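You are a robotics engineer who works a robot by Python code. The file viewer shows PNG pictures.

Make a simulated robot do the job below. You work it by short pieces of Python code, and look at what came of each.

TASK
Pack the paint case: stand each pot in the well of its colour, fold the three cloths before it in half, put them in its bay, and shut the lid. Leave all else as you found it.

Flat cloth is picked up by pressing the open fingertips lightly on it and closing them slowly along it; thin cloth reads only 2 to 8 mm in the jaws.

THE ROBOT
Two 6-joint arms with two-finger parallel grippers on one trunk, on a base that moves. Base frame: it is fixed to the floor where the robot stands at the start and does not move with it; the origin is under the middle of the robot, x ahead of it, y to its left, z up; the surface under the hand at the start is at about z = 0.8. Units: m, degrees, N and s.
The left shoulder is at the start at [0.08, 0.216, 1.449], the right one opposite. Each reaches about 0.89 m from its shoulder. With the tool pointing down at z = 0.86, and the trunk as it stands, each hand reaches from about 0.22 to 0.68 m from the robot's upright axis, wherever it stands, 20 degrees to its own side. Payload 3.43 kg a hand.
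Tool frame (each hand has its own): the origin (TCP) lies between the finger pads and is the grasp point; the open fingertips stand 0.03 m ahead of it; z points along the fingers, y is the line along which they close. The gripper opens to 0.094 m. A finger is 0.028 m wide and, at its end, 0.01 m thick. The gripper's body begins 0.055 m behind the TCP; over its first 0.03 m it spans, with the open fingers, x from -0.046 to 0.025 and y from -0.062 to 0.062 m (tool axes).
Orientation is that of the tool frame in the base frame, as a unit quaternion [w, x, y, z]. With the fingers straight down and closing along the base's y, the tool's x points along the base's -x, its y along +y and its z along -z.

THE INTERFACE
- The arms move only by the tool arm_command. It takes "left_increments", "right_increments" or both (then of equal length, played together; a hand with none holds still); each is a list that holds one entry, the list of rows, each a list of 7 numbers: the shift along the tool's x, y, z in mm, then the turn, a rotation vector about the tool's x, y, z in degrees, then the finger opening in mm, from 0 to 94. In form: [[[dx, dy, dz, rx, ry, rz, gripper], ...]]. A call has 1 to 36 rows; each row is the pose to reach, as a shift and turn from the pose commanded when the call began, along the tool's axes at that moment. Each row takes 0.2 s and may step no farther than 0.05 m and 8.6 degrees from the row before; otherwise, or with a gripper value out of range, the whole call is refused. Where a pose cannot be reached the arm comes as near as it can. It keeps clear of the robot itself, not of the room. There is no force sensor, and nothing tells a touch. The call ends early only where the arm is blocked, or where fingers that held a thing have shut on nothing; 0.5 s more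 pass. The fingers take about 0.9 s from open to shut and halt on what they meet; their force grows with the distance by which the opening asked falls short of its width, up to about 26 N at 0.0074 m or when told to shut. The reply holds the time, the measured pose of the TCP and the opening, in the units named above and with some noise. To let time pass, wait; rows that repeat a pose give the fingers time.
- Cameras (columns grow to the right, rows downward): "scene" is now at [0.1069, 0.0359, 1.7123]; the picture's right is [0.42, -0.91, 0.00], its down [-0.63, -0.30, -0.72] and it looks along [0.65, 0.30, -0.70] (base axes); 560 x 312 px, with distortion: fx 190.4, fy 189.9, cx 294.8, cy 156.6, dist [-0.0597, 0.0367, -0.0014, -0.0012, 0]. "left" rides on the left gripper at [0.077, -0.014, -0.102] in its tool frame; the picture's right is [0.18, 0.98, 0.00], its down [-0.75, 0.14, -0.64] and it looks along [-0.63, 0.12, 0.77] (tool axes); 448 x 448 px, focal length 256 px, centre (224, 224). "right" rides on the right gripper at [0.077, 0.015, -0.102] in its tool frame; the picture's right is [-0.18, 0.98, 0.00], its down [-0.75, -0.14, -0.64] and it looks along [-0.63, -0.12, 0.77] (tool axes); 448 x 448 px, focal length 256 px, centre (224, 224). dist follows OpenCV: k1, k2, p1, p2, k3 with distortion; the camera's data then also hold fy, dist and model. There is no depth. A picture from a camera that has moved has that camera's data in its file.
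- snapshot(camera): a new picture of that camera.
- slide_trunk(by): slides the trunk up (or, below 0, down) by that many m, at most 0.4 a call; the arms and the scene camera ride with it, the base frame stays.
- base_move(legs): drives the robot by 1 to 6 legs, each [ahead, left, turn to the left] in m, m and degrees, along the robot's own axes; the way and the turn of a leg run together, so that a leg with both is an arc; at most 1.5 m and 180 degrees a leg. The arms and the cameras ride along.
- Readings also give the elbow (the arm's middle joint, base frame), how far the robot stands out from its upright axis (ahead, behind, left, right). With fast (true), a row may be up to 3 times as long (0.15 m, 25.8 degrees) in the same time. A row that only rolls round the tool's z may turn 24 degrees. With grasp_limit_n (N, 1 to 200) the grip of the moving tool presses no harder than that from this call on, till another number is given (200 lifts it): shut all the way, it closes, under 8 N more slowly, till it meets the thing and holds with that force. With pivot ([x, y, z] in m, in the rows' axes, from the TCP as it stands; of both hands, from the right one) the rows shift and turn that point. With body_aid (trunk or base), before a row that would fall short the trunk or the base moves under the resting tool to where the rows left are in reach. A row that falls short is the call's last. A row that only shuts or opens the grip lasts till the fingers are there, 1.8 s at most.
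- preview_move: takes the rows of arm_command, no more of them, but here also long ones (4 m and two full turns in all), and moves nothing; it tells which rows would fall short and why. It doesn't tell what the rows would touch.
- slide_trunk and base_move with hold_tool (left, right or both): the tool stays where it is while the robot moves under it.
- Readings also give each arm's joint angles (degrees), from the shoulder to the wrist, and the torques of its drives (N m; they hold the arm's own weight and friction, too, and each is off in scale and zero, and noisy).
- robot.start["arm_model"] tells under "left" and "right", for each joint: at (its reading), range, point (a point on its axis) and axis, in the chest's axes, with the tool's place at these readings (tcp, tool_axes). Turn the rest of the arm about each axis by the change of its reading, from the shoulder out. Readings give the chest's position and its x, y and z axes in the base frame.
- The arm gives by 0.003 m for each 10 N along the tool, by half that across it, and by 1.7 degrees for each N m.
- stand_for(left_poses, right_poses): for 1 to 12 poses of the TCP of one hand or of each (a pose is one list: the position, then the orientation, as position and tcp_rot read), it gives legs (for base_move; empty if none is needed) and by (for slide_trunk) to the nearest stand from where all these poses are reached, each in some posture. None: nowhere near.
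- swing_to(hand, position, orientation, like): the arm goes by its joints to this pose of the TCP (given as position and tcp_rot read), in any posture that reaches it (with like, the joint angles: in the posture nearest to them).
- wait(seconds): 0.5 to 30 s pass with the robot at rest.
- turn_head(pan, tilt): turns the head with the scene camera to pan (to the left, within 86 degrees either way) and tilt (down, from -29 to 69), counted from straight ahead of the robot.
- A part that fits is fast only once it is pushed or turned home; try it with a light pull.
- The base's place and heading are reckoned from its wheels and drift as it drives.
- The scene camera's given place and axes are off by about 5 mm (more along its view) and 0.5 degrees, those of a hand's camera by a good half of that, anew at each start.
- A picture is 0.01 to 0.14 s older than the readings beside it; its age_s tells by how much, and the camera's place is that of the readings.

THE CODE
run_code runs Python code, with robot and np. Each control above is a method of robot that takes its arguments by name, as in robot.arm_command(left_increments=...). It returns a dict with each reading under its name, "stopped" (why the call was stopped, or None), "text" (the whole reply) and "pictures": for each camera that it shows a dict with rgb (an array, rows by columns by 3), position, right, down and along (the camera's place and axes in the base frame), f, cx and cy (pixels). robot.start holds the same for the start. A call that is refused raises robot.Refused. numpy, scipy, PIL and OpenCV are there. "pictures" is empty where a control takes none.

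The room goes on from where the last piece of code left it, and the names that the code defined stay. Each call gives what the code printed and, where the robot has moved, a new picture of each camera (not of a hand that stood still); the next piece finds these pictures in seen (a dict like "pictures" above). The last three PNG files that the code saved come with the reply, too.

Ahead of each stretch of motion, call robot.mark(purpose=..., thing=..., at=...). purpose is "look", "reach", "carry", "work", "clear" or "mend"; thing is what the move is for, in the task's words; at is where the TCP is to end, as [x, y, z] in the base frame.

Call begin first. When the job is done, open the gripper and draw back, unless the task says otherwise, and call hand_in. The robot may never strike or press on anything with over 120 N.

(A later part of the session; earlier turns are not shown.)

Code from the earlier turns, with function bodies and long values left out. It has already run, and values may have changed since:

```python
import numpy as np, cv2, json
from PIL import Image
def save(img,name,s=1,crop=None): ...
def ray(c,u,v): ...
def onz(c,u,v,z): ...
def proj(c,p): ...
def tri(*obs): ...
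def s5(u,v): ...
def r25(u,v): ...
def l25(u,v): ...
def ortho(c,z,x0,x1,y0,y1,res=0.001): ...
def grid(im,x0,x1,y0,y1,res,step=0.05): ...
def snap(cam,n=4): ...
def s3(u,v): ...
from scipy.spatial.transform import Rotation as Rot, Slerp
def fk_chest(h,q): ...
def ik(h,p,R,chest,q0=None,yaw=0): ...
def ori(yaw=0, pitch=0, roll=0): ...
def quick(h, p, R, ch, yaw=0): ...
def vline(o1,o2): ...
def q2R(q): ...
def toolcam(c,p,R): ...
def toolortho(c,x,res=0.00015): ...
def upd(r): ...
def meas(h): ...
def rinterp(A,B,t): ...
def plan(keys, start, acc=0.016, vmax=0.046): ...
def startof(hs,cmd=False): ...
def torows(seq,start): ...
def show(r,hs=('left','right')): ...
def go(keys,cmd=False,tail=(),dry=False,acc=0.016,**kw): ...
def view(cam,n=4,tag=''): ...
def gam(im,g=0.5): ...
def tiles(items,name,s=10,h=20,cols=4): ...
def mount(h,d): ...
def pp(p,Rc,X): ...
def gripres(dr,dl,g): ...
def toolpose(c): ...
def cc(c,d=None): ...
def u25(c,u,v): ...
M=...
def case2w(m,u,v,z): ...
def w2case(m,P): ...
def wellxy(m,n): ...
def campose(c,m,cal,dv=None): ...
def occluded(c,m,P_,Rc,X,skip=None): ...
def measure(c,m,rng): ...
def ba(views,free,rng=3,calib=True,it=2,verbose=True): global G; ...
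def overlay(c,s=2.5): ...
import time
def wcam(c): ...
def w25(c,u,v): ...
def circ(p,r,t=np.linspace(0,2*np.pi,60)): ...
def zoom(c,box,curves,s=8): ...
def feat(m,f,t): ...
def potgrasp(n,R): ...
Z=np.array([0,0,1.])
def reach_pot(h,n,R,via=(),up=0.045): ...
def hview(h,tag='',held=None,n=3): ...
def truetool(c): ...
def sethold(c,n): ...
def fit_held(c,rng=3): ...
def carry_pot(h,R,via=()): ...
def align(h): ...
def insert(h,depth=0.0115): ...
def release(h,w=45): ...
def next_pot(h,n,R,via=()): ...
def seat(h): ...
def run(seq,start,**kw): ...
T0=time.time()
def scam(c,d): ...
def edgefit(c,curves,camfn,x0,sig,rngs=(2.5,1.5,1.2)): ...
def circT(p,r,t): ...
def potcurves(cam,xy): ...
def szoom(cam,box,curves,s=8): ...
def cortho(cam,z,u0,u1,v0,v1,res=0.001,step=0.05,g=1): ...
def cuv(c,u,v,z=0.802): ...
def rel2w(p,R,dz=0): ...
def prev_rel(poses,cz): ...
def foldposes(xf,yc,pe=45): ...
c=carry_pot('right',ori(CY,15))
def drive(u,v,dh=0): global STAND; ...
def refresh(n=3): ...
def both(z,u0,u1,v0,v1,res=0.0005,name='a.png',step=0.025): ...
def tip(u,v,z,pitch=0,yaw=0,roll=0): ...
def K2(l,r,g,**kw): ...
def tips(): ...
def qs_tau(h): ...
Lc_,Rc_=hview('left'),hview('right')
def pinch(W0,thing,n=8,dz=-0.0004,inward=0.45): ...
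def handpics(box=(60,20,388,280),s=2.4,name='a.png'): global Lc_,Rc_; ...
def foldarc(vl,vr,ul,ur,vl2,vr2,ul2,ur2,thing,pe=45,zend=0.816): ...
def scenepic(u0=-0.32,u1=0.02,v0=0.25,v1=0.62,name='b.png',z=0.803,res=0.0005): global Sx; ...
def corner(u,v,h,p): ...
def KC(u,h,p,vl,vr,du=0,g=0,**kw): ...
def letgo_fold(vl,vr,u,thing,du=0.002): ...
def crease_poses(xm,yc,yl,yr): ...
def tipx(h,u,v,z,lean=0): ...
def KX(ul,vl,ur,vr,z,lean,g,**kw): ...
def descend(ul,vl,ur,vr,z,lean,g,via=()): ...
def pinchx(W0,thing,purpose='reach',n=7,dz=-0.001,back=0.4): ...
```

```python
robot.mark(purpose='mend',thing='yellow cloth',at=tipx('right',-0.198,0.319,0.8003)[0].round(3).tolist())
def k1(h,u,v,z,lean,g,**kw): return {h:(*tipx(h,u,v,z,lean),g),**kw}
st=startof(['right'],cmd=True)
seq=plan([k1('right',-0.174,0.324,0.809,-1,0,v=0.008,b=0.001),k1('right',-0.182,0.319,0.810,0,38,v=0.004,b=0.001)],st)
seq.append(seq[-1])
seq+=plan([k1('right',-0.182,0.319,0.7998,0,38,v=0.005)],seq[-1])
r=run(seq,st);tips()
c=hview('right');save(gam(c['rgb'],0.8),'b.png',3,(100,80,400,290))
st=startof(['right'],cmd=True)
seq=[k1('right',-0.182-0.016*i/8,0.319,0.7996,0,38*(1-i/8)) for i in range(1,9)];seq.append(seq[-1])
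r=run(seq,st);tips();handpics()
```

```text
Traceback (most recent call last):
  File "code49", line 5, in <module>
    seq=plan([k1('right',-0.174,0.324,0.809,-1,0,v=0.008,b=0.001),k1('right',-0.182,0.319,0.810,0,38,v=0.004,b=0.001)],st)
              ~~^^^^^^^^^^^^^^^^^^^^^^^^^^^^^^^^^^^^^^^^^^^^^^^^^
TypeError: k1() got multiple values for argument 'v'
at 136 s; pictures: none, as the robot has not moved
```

```python
def k1(h,u_,v_,z,lean,g,**kw): return {h:(*tipx(h,u_,v_,z,lean),g),**kw}
st=startof(['right'],cmd=True)
seq=plan([k1('right',-0.174,0.324,0.809,-1,0,v=0.008,b=0.001),k1('right',-0.182,0.319,0.810,0,38,v=0.004,b=0.001)],st)
seq.append(seq[-1])
seq+=plan([k1('right',-0.182,0.319,0.7998,0,38,v=0.005)],seq[-1])
r=run(seq,st);tips()
c=hview('right');save(gam(c['rgb'],0.8),'b.png',3,(100,80,400,290))
st=startof(['right'],cmd=True)
seq=[k1('right',-0.182-0.016*i/8,0.319,0.7996,0,38*(1-i/8)) for i in range(1,9)];seq.append(seq[-1])
r=run(seq,st);tips();handpics()
```

```text
t 137.3 stopped None chest [0.0526, 0.405, 1.3686]
  right [0.503, 0.3334, 0.8318] yaw/pitch/roll [85.1  0.1  0.4] w 0.0381 q [-25.9, 10.0, 0.0, 90.0, 0.3, -100.3, -64.1]
left tip uvz [-0.1692  0.5448  0.8015] w 0.0051 tq [0.61, 7.57, -0.43, 4.69, 0.03, -0.35, 0.05]
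right tip uvz [-0.1824  0.3184  0.8018] w 0.0381 tq [1.86, 8.85, -0.77, 6.17, 0.22, 0.59, 0.22]
t 139.3 stopped None chest [0.0526, 0.4049, 1.3685]
  right [0.4882, 0.3355, 0.8321] yaw/pitch/roll [85.1 -0.1 -0.2] w 0.0006 q [-27.2, 7.6, 0.0, 93.1, -0.2, -100.6, -62.9]
left tip uvz [-0.1694  0.5448  0.8015] w 0.0051 tq [0.6, 7.9, -0.46, 4.69, 0.03, -0.3, 0.07]
right tip uvz [-0.197   0.3193  0.8021] w 0.0006 tq [0.8, 6.83, -0.47, 6.55, 0.36, -0.14, 0.21]
at 139 s; pictures: scene, right, b.png, a.png
```

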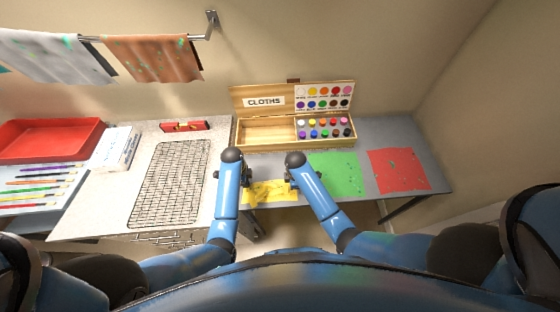

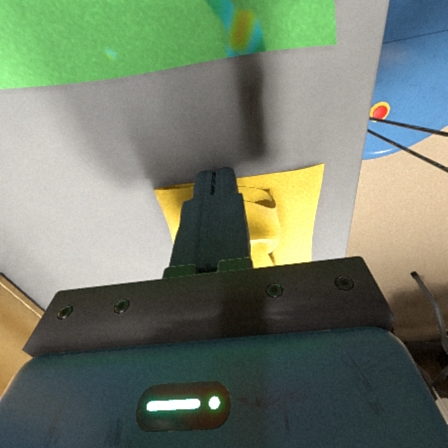

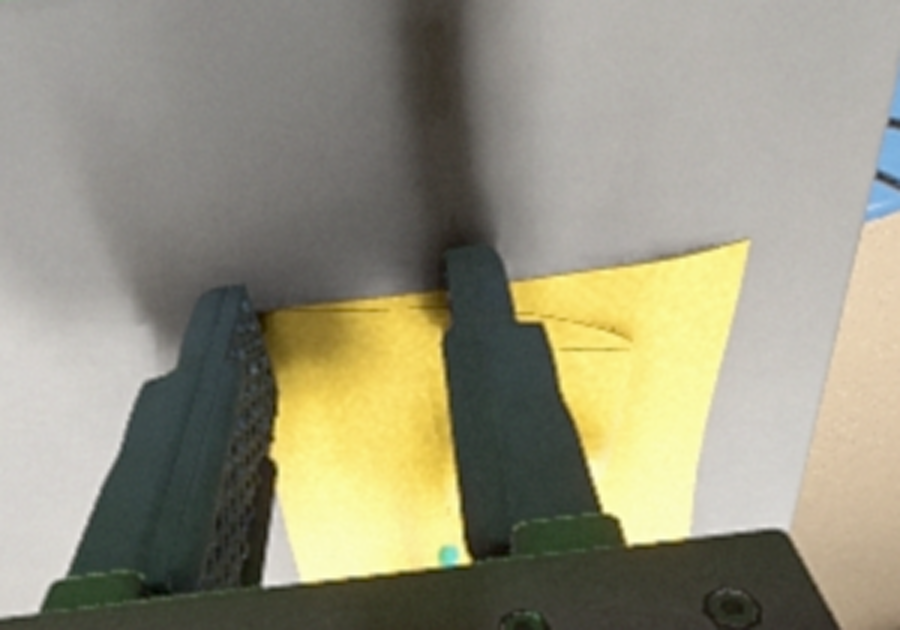

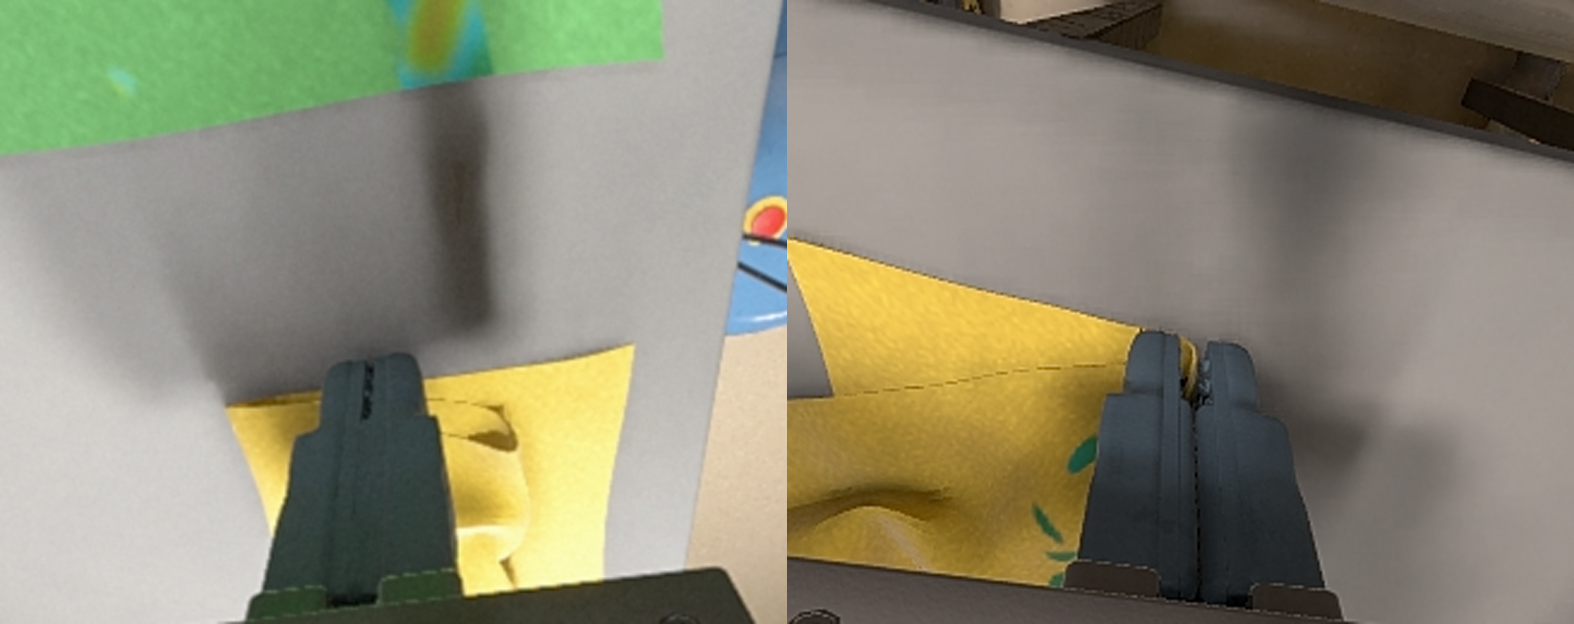

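```python
c=hview('right',n=6)
save((255*(c['rgb']/255.)**1.3).astype(np.uint8),'a.png',6,(140,140,340,290))
scenepic(-0.32,-0.08,0.27,0.62,res=0.0004)
```

```text
at 139 s; pictures: a.png, b.png
```

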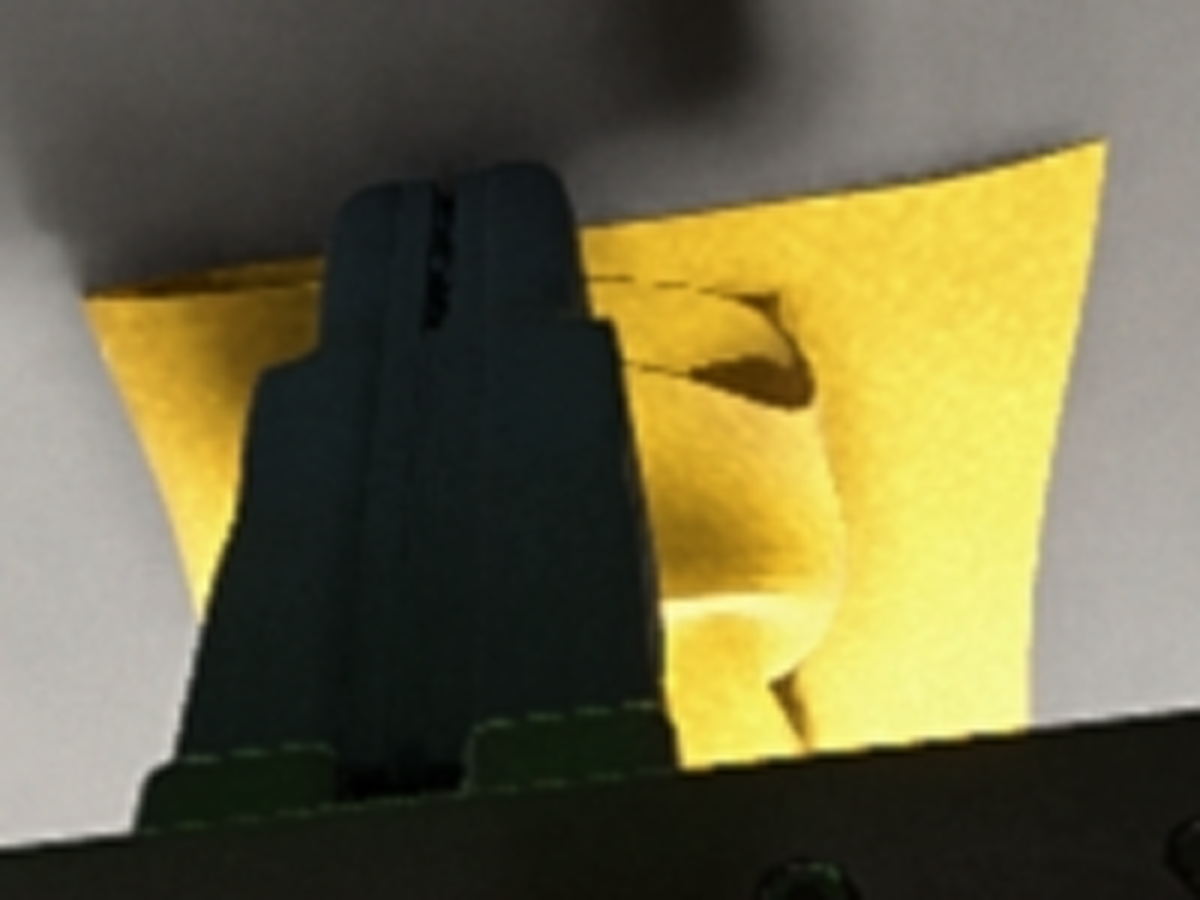

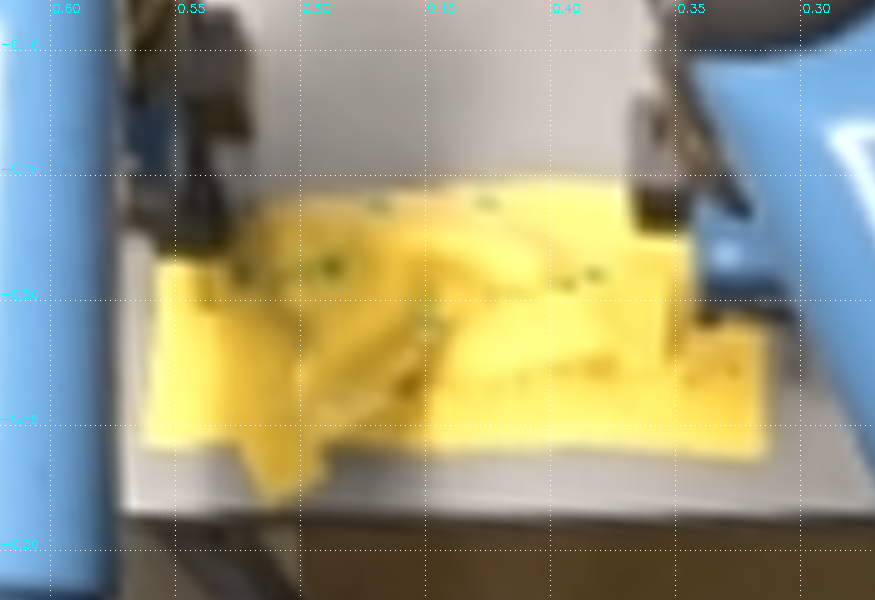

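```python
robot.mark(purpose='mend',thing='yellow cloth',at=tipx('right',-0.24,0.319,0.835)[0].round(3).tolist())
r=go([k1('right',-0.203,0.319,0.826,0,0,v=0.012,b=0.012),k1('right',-0.235,0.317,0.838,3,0,v=0.015)],cmd=True);tips()
c=hview('right',n=4);save(c['rgb'],'a.png',3.5,(60,20,400,290));scenepic(-0.32,-0.08,0.27,0.62,res=0.0004)
```

```text
t 140.8 stopped None chest [0.0526, 0.4049, 1.3685]
  right [0.4479, 0.3364, 0.8681] yaw/pitch/roll [85.2  0.2 -2.8] w 0.0007 q [-30.3, 1.3, 0.0, 107.2, -1.3, -105.9, -60.2]
left tip uvz [-0.1693  0.5448  0.8015] w 0.0051 tq [0.54, 7.78, -0.4, 4.83, 0.03, -0.33, 0.05]
right tip uvz [-0.2358  0.317   0.8381] w 0.0007 tq [1.83, 8.29, -0.59, 7.96, 0.21, 0.22, 0.15]
at 141 s; pictures: scene, right, a.png, b.png
```

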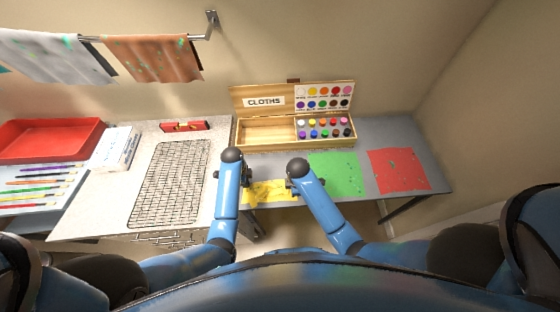

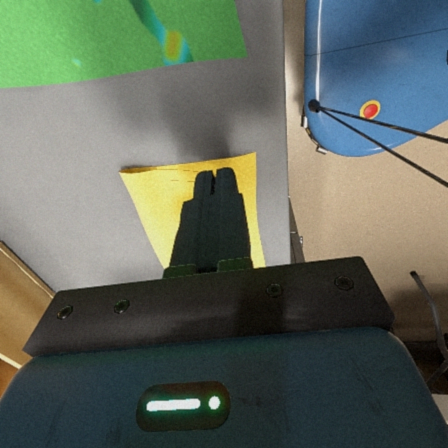

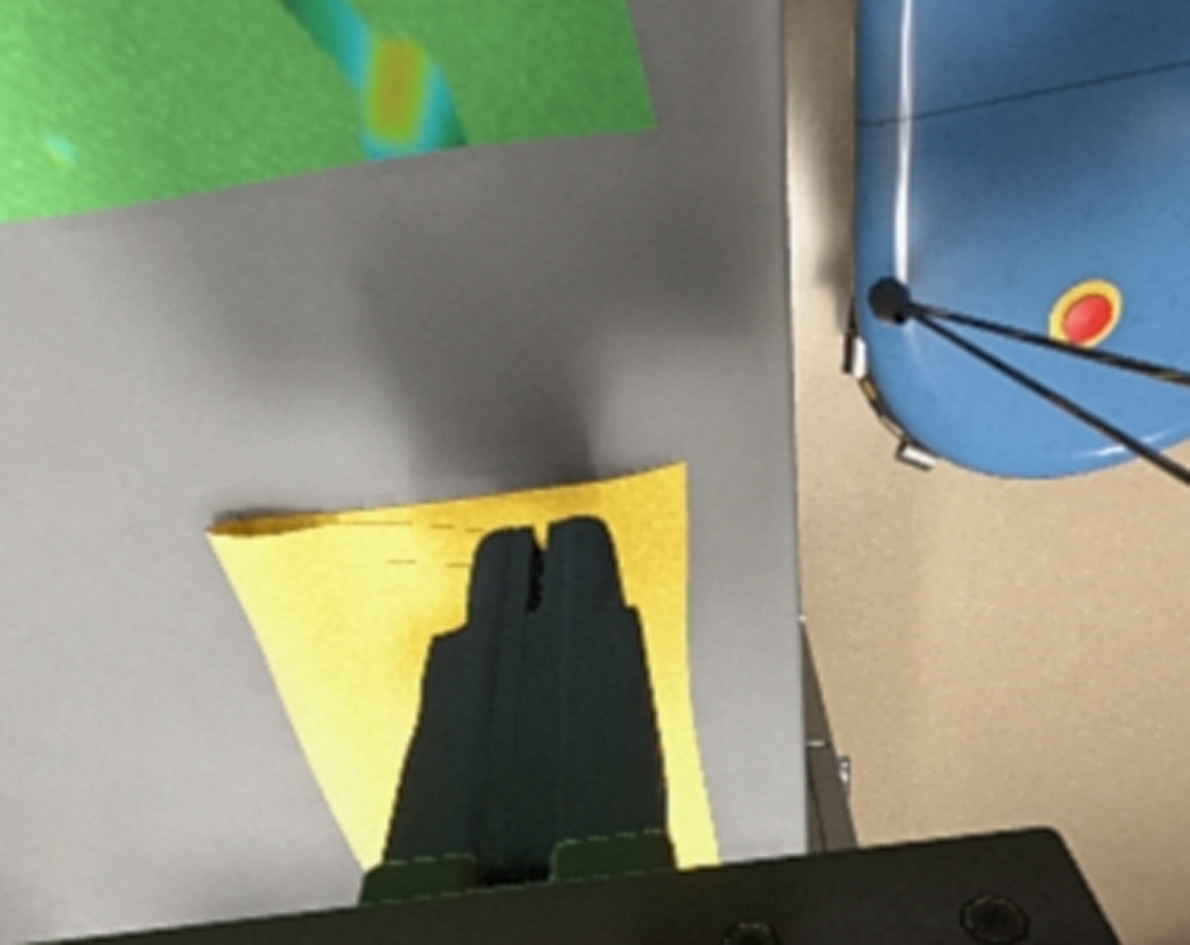

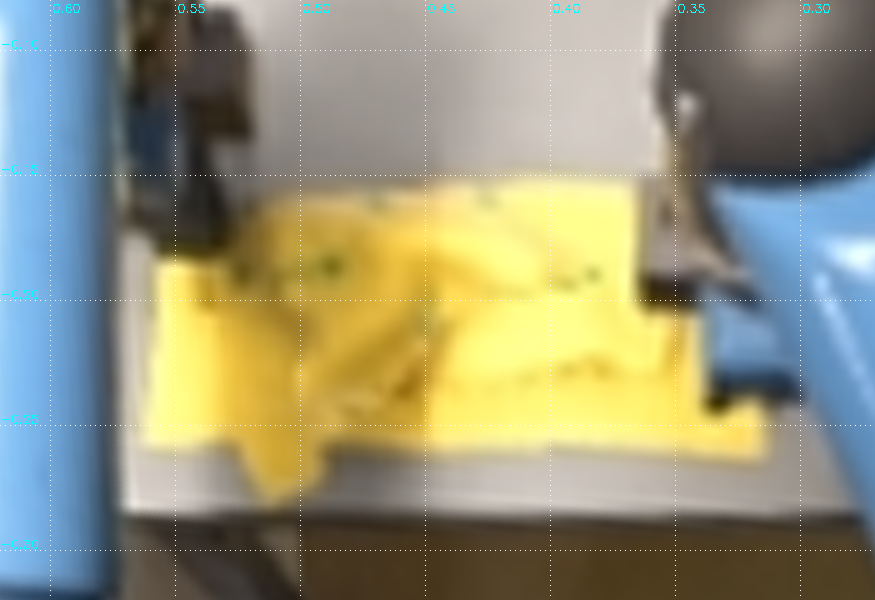

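```python
def used(): print('minutes used',round((time.time()-T0)/60+16.7,1))
used()
def k0(h,u_,v_,z,p,g,**kw): return {h:(*tip(u_,v_,z,p),g),**kw}
robot.mark(purpose='mend',thing='yellow cloth',at=tip(-0.163,0.36,0.8003)[0].round(3).tolist())
r=go([k0('right',-0.164,0.341,0.83,0,44,b=0.012),k0('right',-0.163,0.341,0.812,0.5,44,v=0.015,b=0.004),k0('right',-0.163,0.341,0.8,0.5,44,v=0.005)],cmd=True);tips()
c=hview('right');save(c['rgb'],'b.png',3,(70,40,370,290))
st=startof(['right'],cmd=True)
seq=[k0('right',-0.163,0.341+0.02*i/8,0.7997,0.5,44*(1-i/8)) for i in range(1,9)];seq.append(seq[-1])
r=run(seq,st);tips();handpics()
```

```text
minutes used 29.9
t 144.5 stopped None chest [0.0522, 0.4051, 1.3686]
  right [0.523, 0.3538, 0.8316] yaw/pitch/roll [-5.   0.3  0.2] w 0.0443 q [-27.5, 13.9, 0.0, 84.7, 0.0, -98.2, 27.6]
left tip uvz [-0.1695  0.5449  0.8015] w 0.005 tq [0.71, 7.88, -0.47, 4.53, 0.0, -0.4, 0.06]
right tip uvz [-0.1637  0.3405  0.8016] w 0.0443 tq [1.18, 10.92, -0.85, 6.76, 0.18, 0.38, 0.26]
t 146.4 stopped None chest [0.052, 0.4043, 1.3685]
  right [0.5249, 0.3716, 0.8317] yaw/pitch/roll [-4.8  0.5 -0.2] w 0.0075 q [-29.8, 15.4, 0.0, 82.6, -0.4, -97.7, 29.6]
left tip uvz [-0.1696  0.5447  0.8015] w 0.0051 tq [0.32, 7.86, -0.36, 4.94, 0.19, -0.48, 0.07]
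right tip uvz [-0.1632  0.3582  0.8017] w 0.0075 tq [-0.03, 11.36, -0.62, 6.62, 0.95, 0.98, 0.27]
at 146 s; pictures: scene, right, b.png, a.png
```

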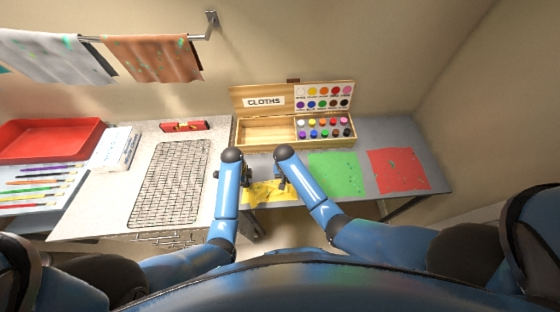

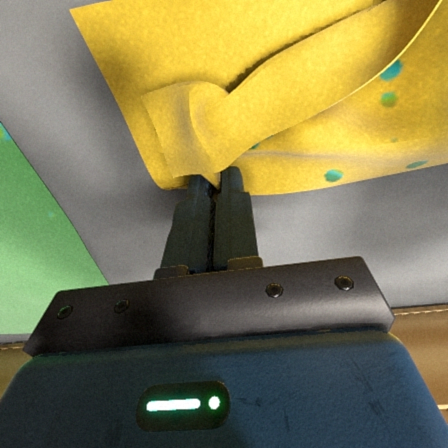

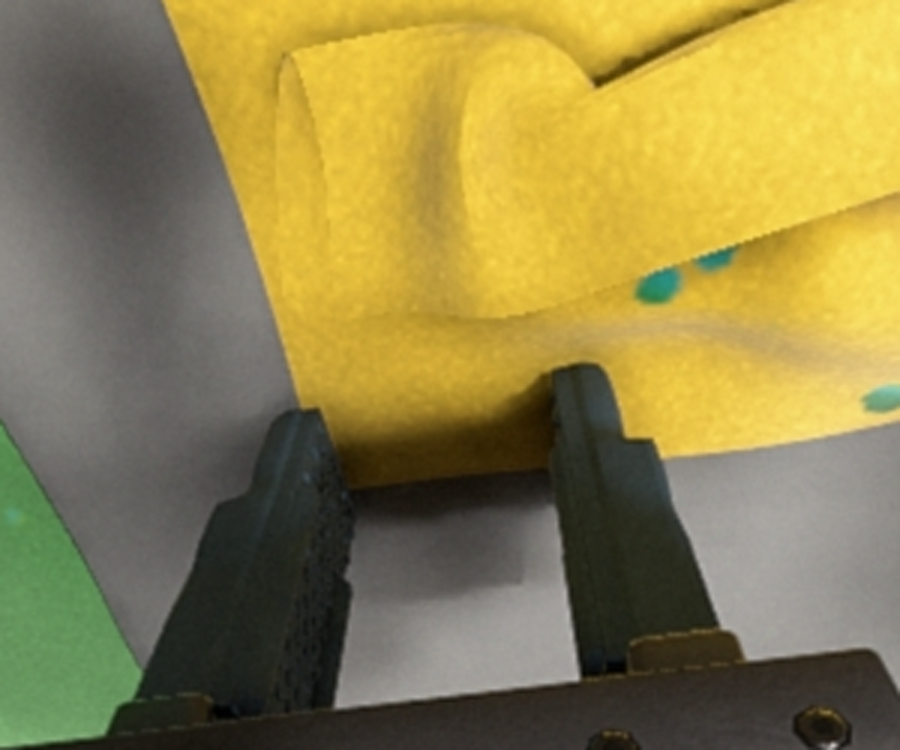

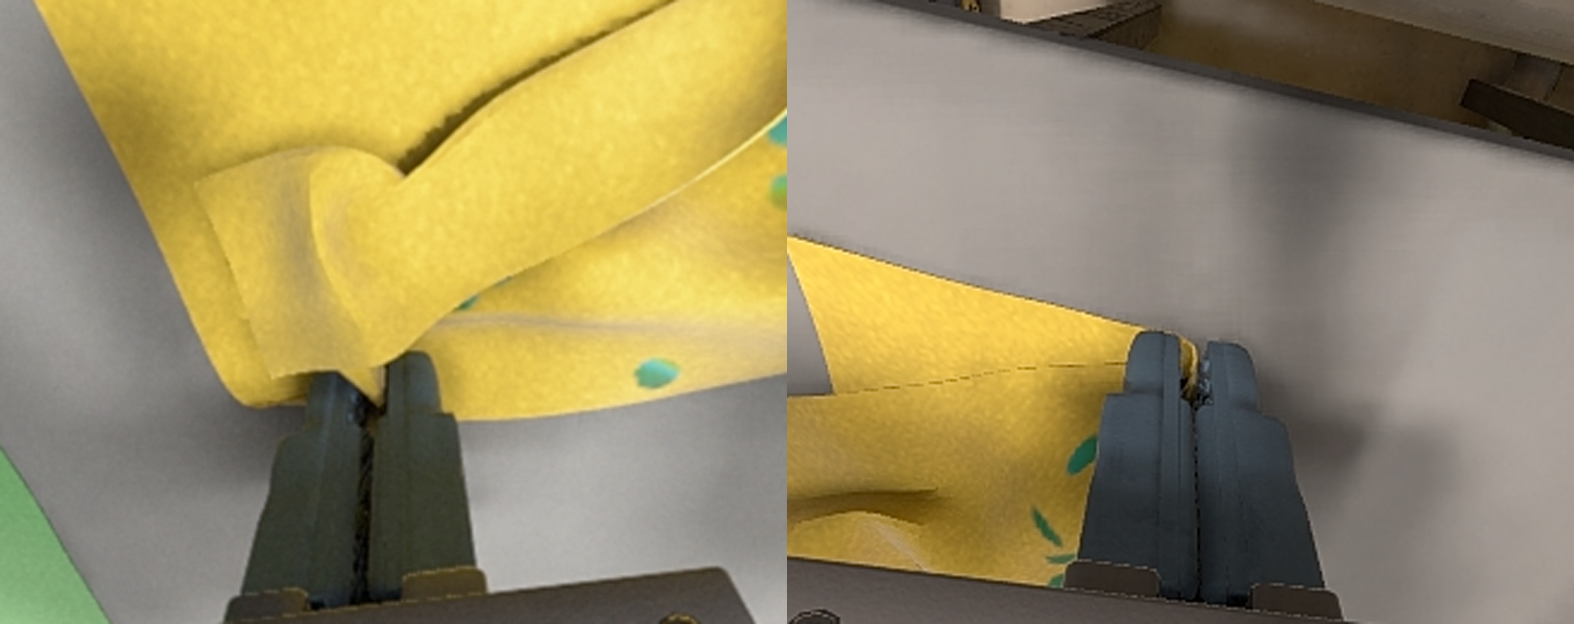

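```python
def KM(u,z,lean,g=0,vl=0.544,vr=0.361,**kw): return dict(left=(*tipx('left',u-0.004,vl,z,lean),g),right=(*tip(u,vr,z,lean),g),**kw)
robot.mark(purpose='mend',thing='yellow cloth',at=tip(-0.205,0.36,0.94)[0].round(3).tolist())
r=go([KM(-0.168,0.84,4,v=0.025),KM(-0.2,0.94,19,v=0.03)],cmd=True,acc=0.012);tips();handpics((0,0,448,290),1.8)
S_=view('scene',4);save(S_['rgb'],'b.png',8,(200,150,340,250))
```

```text
t 148.3 stopped None chest [0.053, 0.4053, 1.3685]
  left [0.49, 0.5606, 0.9687] yaw/pitch/roll [-94.4  -0.   19. ] w 0.002 q [-4.9, -6.1, 0.0, 132.4, -1.9, -107.4, -85.4]
  right [0.4787, 0.3778, 0.9691] yaw/pitch/roll [-4.8 18.8 -0. ] w 0.0021 q [-38.8, 6.5, 0.0, 118.3, -12.4, -109.5, 33.0]
left tip uvz [-0.204   0.5438  0.9403] w 0.002 tq [1.05, 6.87, -0.55, 6.04, 0.01, 0.4, 0.03]
right tip uvz [-0.2004  0.3606  0.9407] w 0.0021 tq [1.87, 9.49, -0.97, 7.8, 0.07, 0.49, 0.16]
at 150 s; pictures: scene, right, left, a.png, b.png
```

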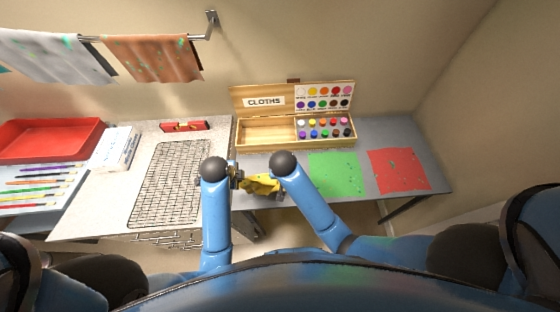

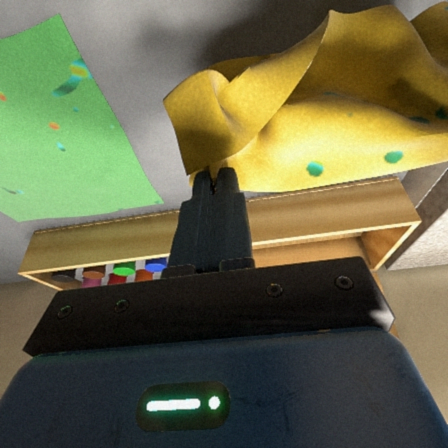

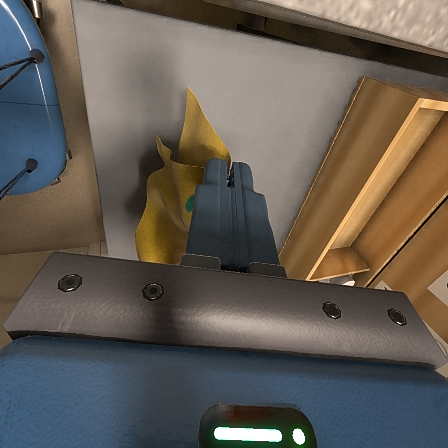

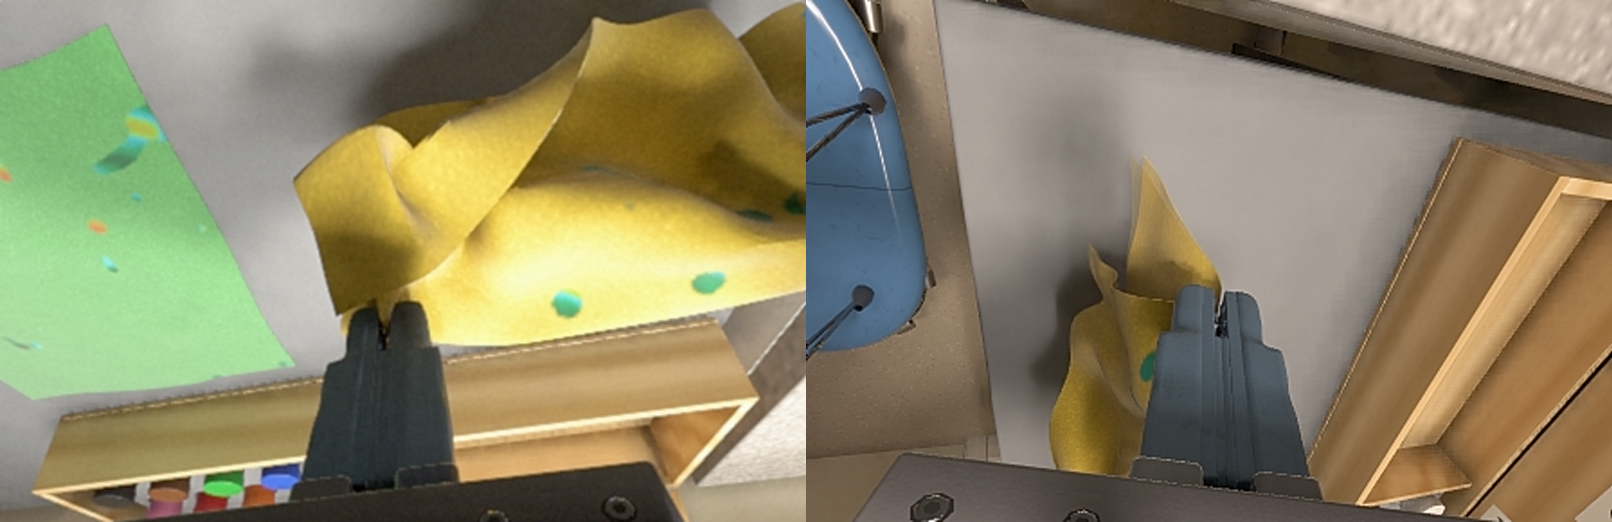

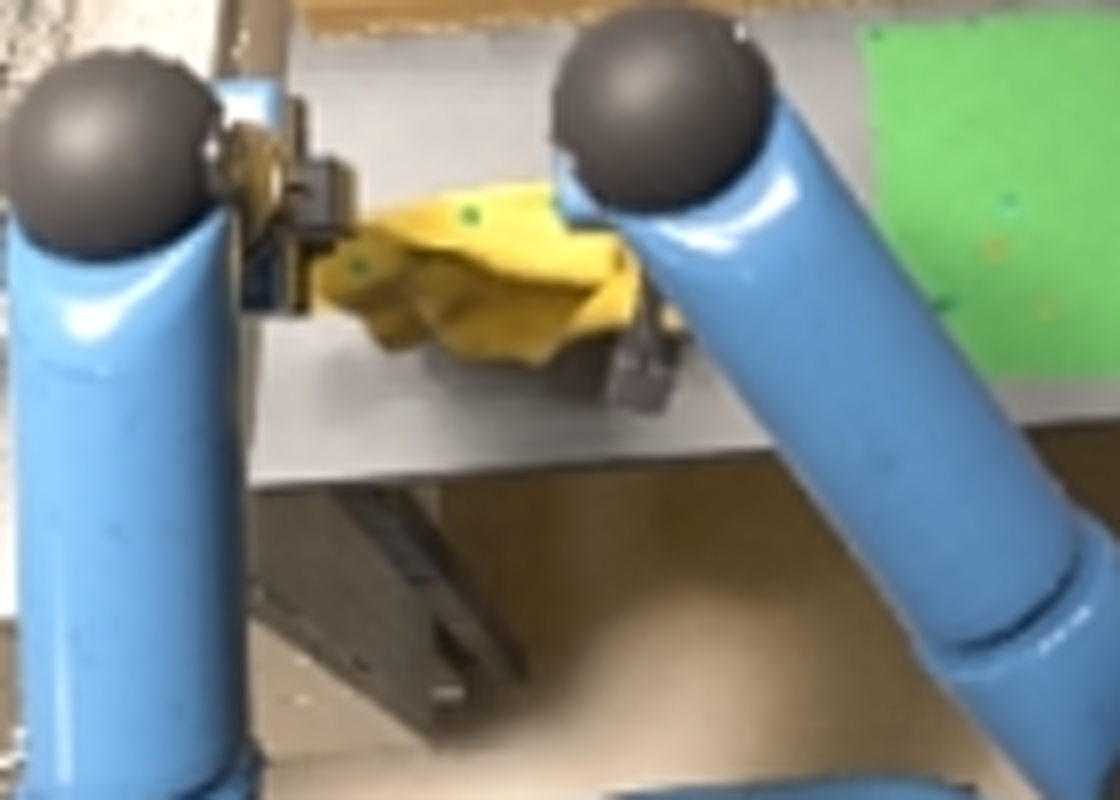

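```python
c=hview('right',n=8);save(gam(c['rgb'],0.85),'a.png',7,(150,40,350,210))
c=hview('left',n=4);save(gam(c['rgb'],0.7),'b.png',5,(110,60,290,270))
```

```text
at 150 s; pictures: a.png, b.png
```

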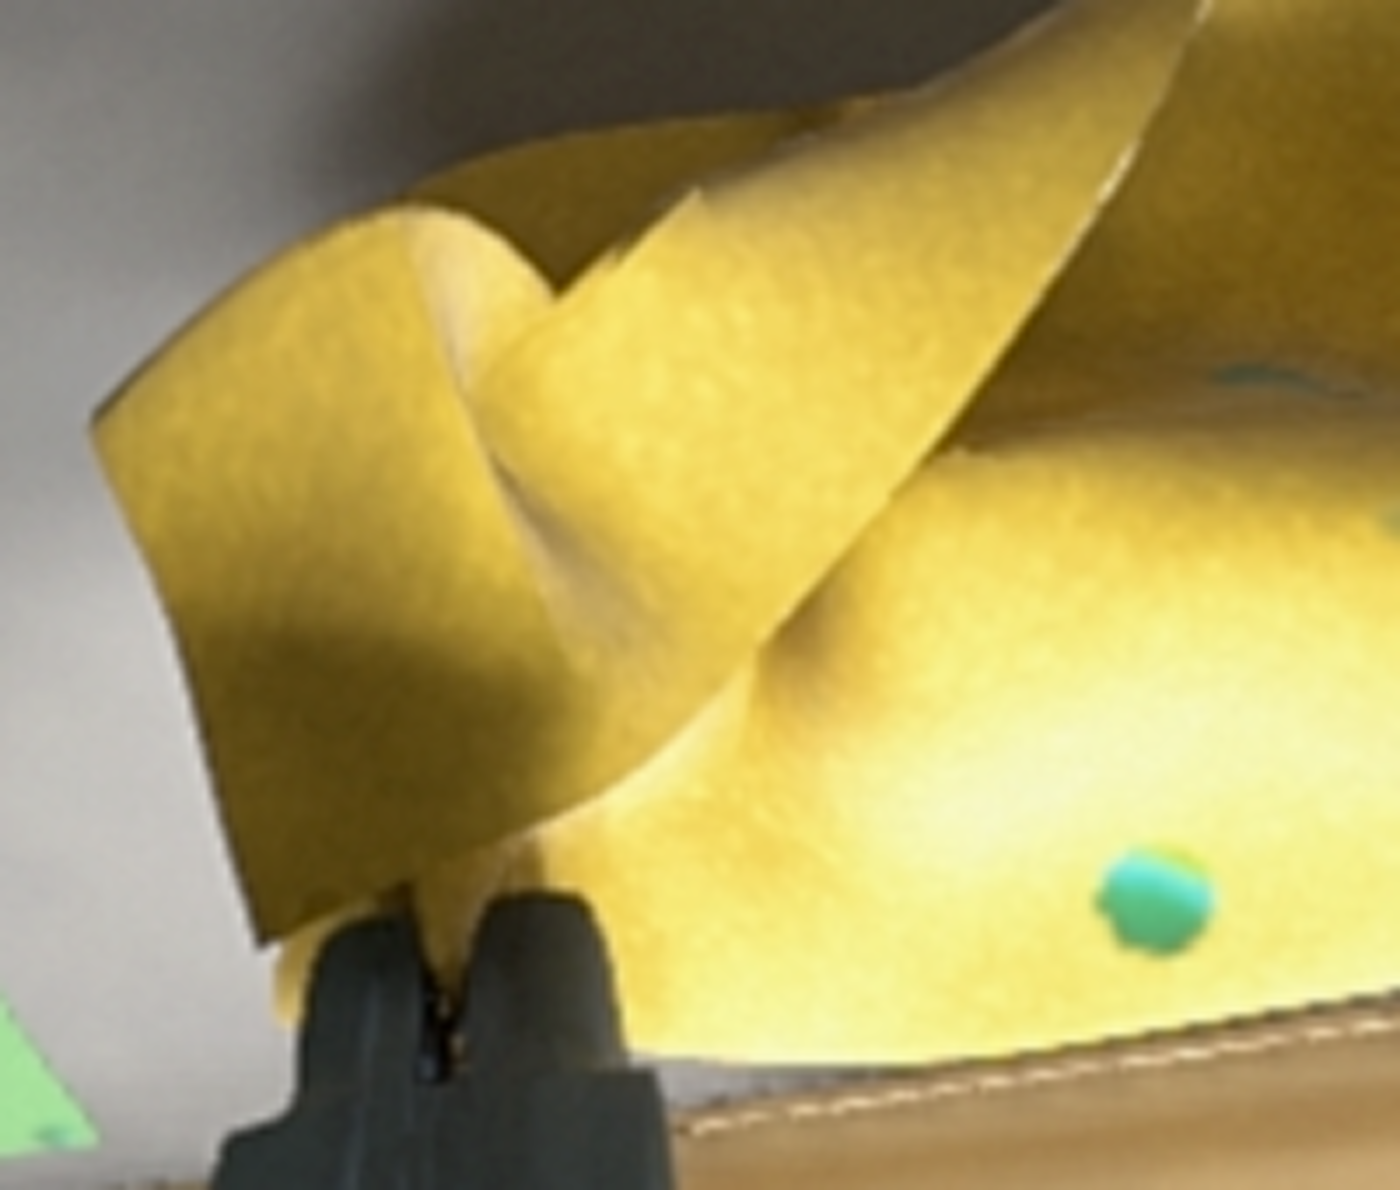

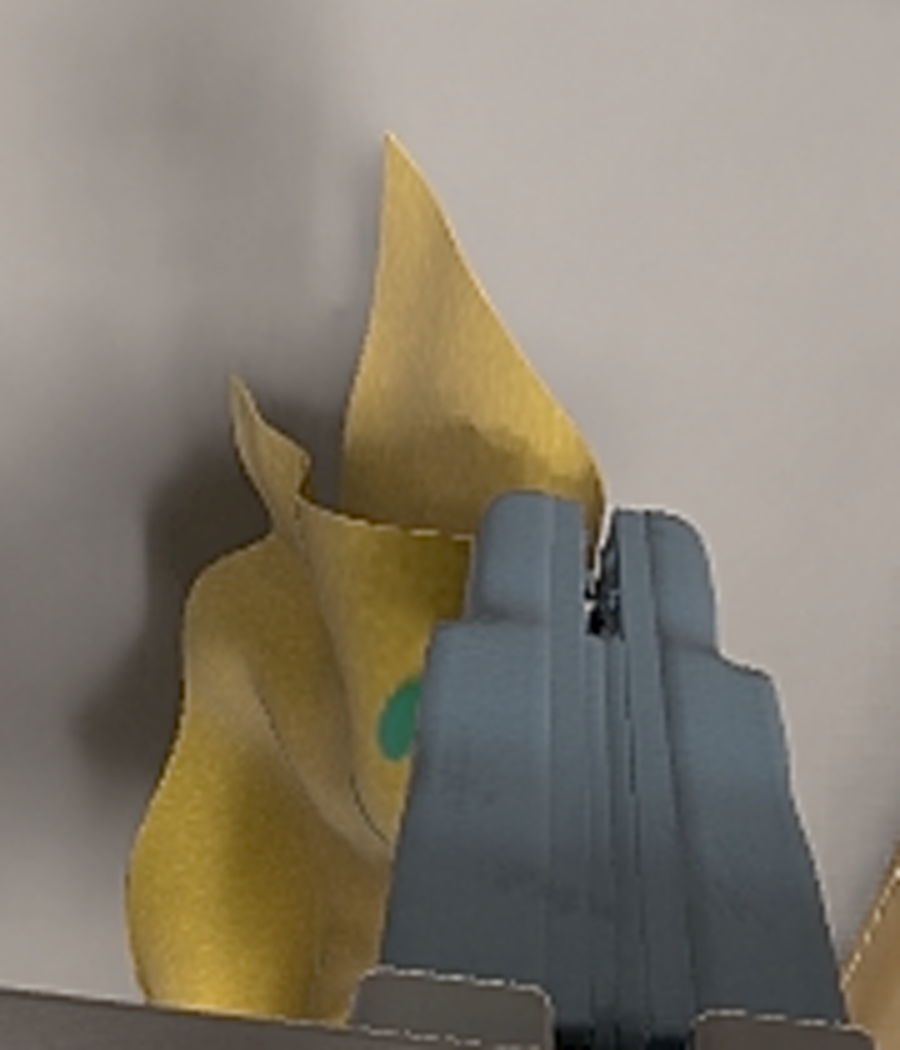

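```python
robot.mark(purpose='mend',thing='yellow cloth',at=tip(-0.16,0.36,0.955,72)[0].round(3).tolist())
r=go([dict(left=(*tipx('left',-0.172,0.544,0.955,22),0),right=(*tip(-0.16,0.359,0.96,72),0))],cmd=True,acc=0.03);tips();handpics((0,0,448,290),1.8)
S_=view('scene',4);save(S_['rgb'],'b.png',8,(200,150,340,250))
```

```text
t 151.8 stopped None chest [0.0529, 0.4053, 1.3685]
  left [0.5209, 0.5576, 0.9826] yaw/pitch/roll [-94.4  -0.   22. ] w 0.002 q [-4.7, -1.9, 0.0, 130.2, -2.1, -106.3, -85.8]
  right [0.5001, 0.3741, 0.9688] yaw/pitch/roll [-5.1 71.9  0. ] w 0.0021 q [-52.2, -11.4, 0.0, 112.9, -60.9, -59.5, 64.3]
left tip uvz [-0.1715  0.5434  0.9548] w 0.002 tq [0.66, 7.33, -0.45, 6.39, -0.04, 0.6, 0.08]
right tip uvz [-0.1599  0.3586  0.9595] w 0.0021 tq [1.41, 4.39, -0.68, 9.19, -0.8, 0.81, 0.25]
at 152 s; pictures: scene, right, left, a.png, b.png
```

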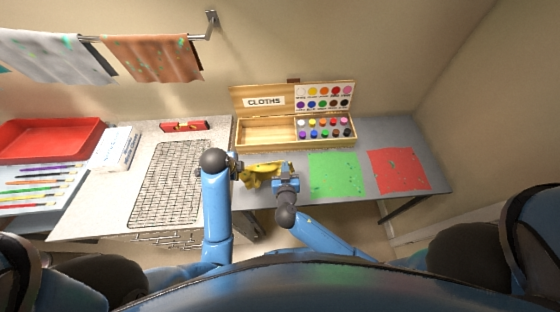

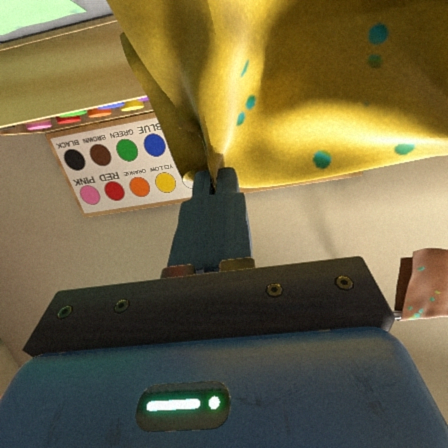

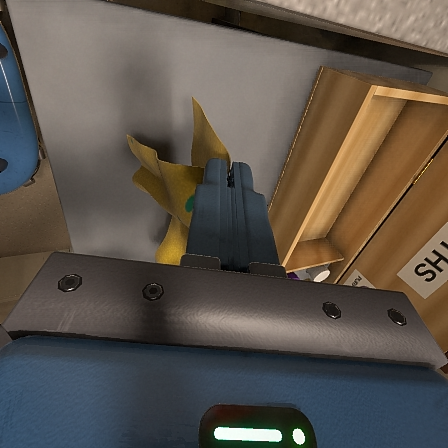

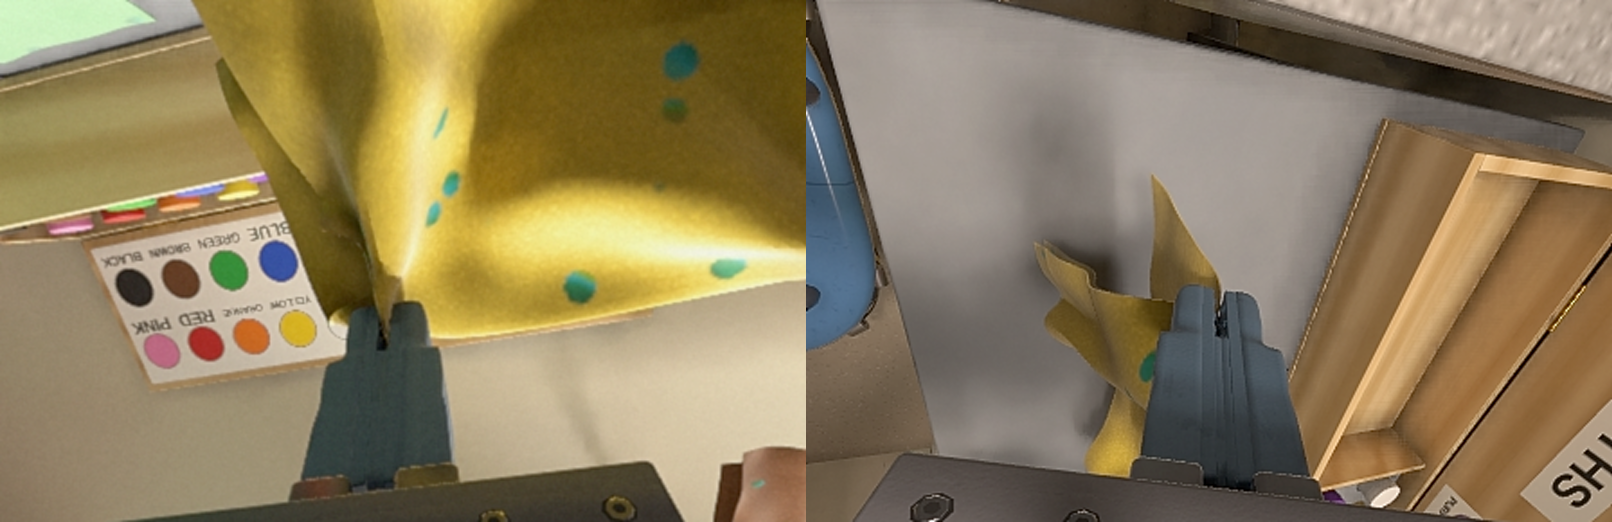

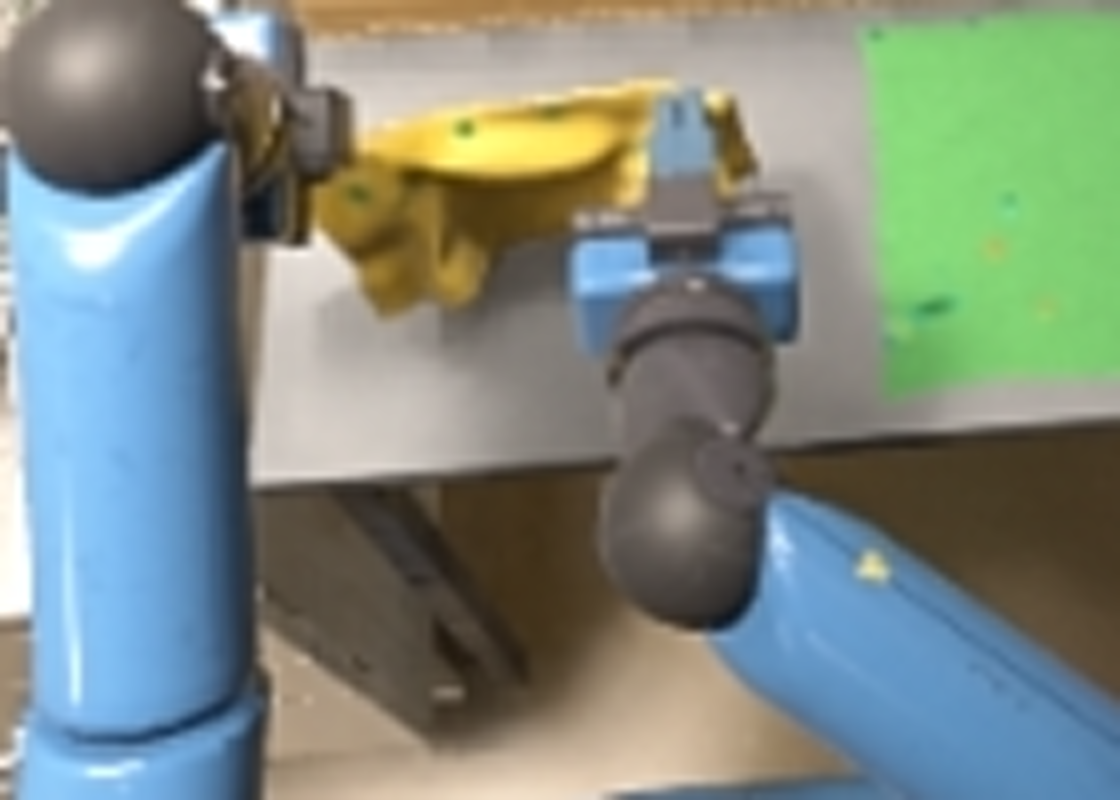

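```python
def KM2(u,z,lean,pitch,g=0,gl=None,vl=0.544,vr=0.3605,**kw): return dict(left=(*tipx('left',u-0.006,vl,z,lean),g if gl is None else gl),right=(*tip(u,vr,z,pitch),g),**kw)
robot.mark(purpose='mend',thing='yellow cloth',at=tip(-0.06,0.36,0.803)[0].round(3).tolist())
r=go([KM2(-0.205,0.926,18,50,b=0.012),KM2(-0.16,0.892,14,38,v=0.028),KM2(-0.085,0.82,4,10,v=0.025,b=0.015),KM2(-0.06,0.8025,0,1,v=0.012)],cmd=True,acc=0.012);tips()
handpics((0,0,448,290),1.8);scenepic(-0.27,0.0,0.27,0.62,res=0.0004)
```

```text
t 156.8 stopped None chest [0.0525, 0.405, 1.3684]
  left [0.6371, 0.5488, 0.8329] yaw/pitch/roll [-94.5  -0.    0.2] w 0.002 q [-2.6, 22.0, 0.0, 73.2, 0.0, -94.9, -87.0]
  right [0.6286, 0.3646, 0.8364] yaw/pitch/roll [-4.9  1.   0.2] w 0.0022 q [-24.4, 32.4, 0.0, 57.0, -0.2, -88.3, 24.4]
left tip uvz [-0.0661  0.5441  0.8029] w 0.002 tq [0.79, 14.91, -0.49, 6.8, -0.12, 0.14, 0.11]
right tip uvz [-0.059   0.3599  0.8064] w 0.0022 tq [1.3, 13.41, -0.54, 5.73, 0.28, 0.12, 0.22]
at 157 s; pictures: scene, right, left, a.png, b.png
```

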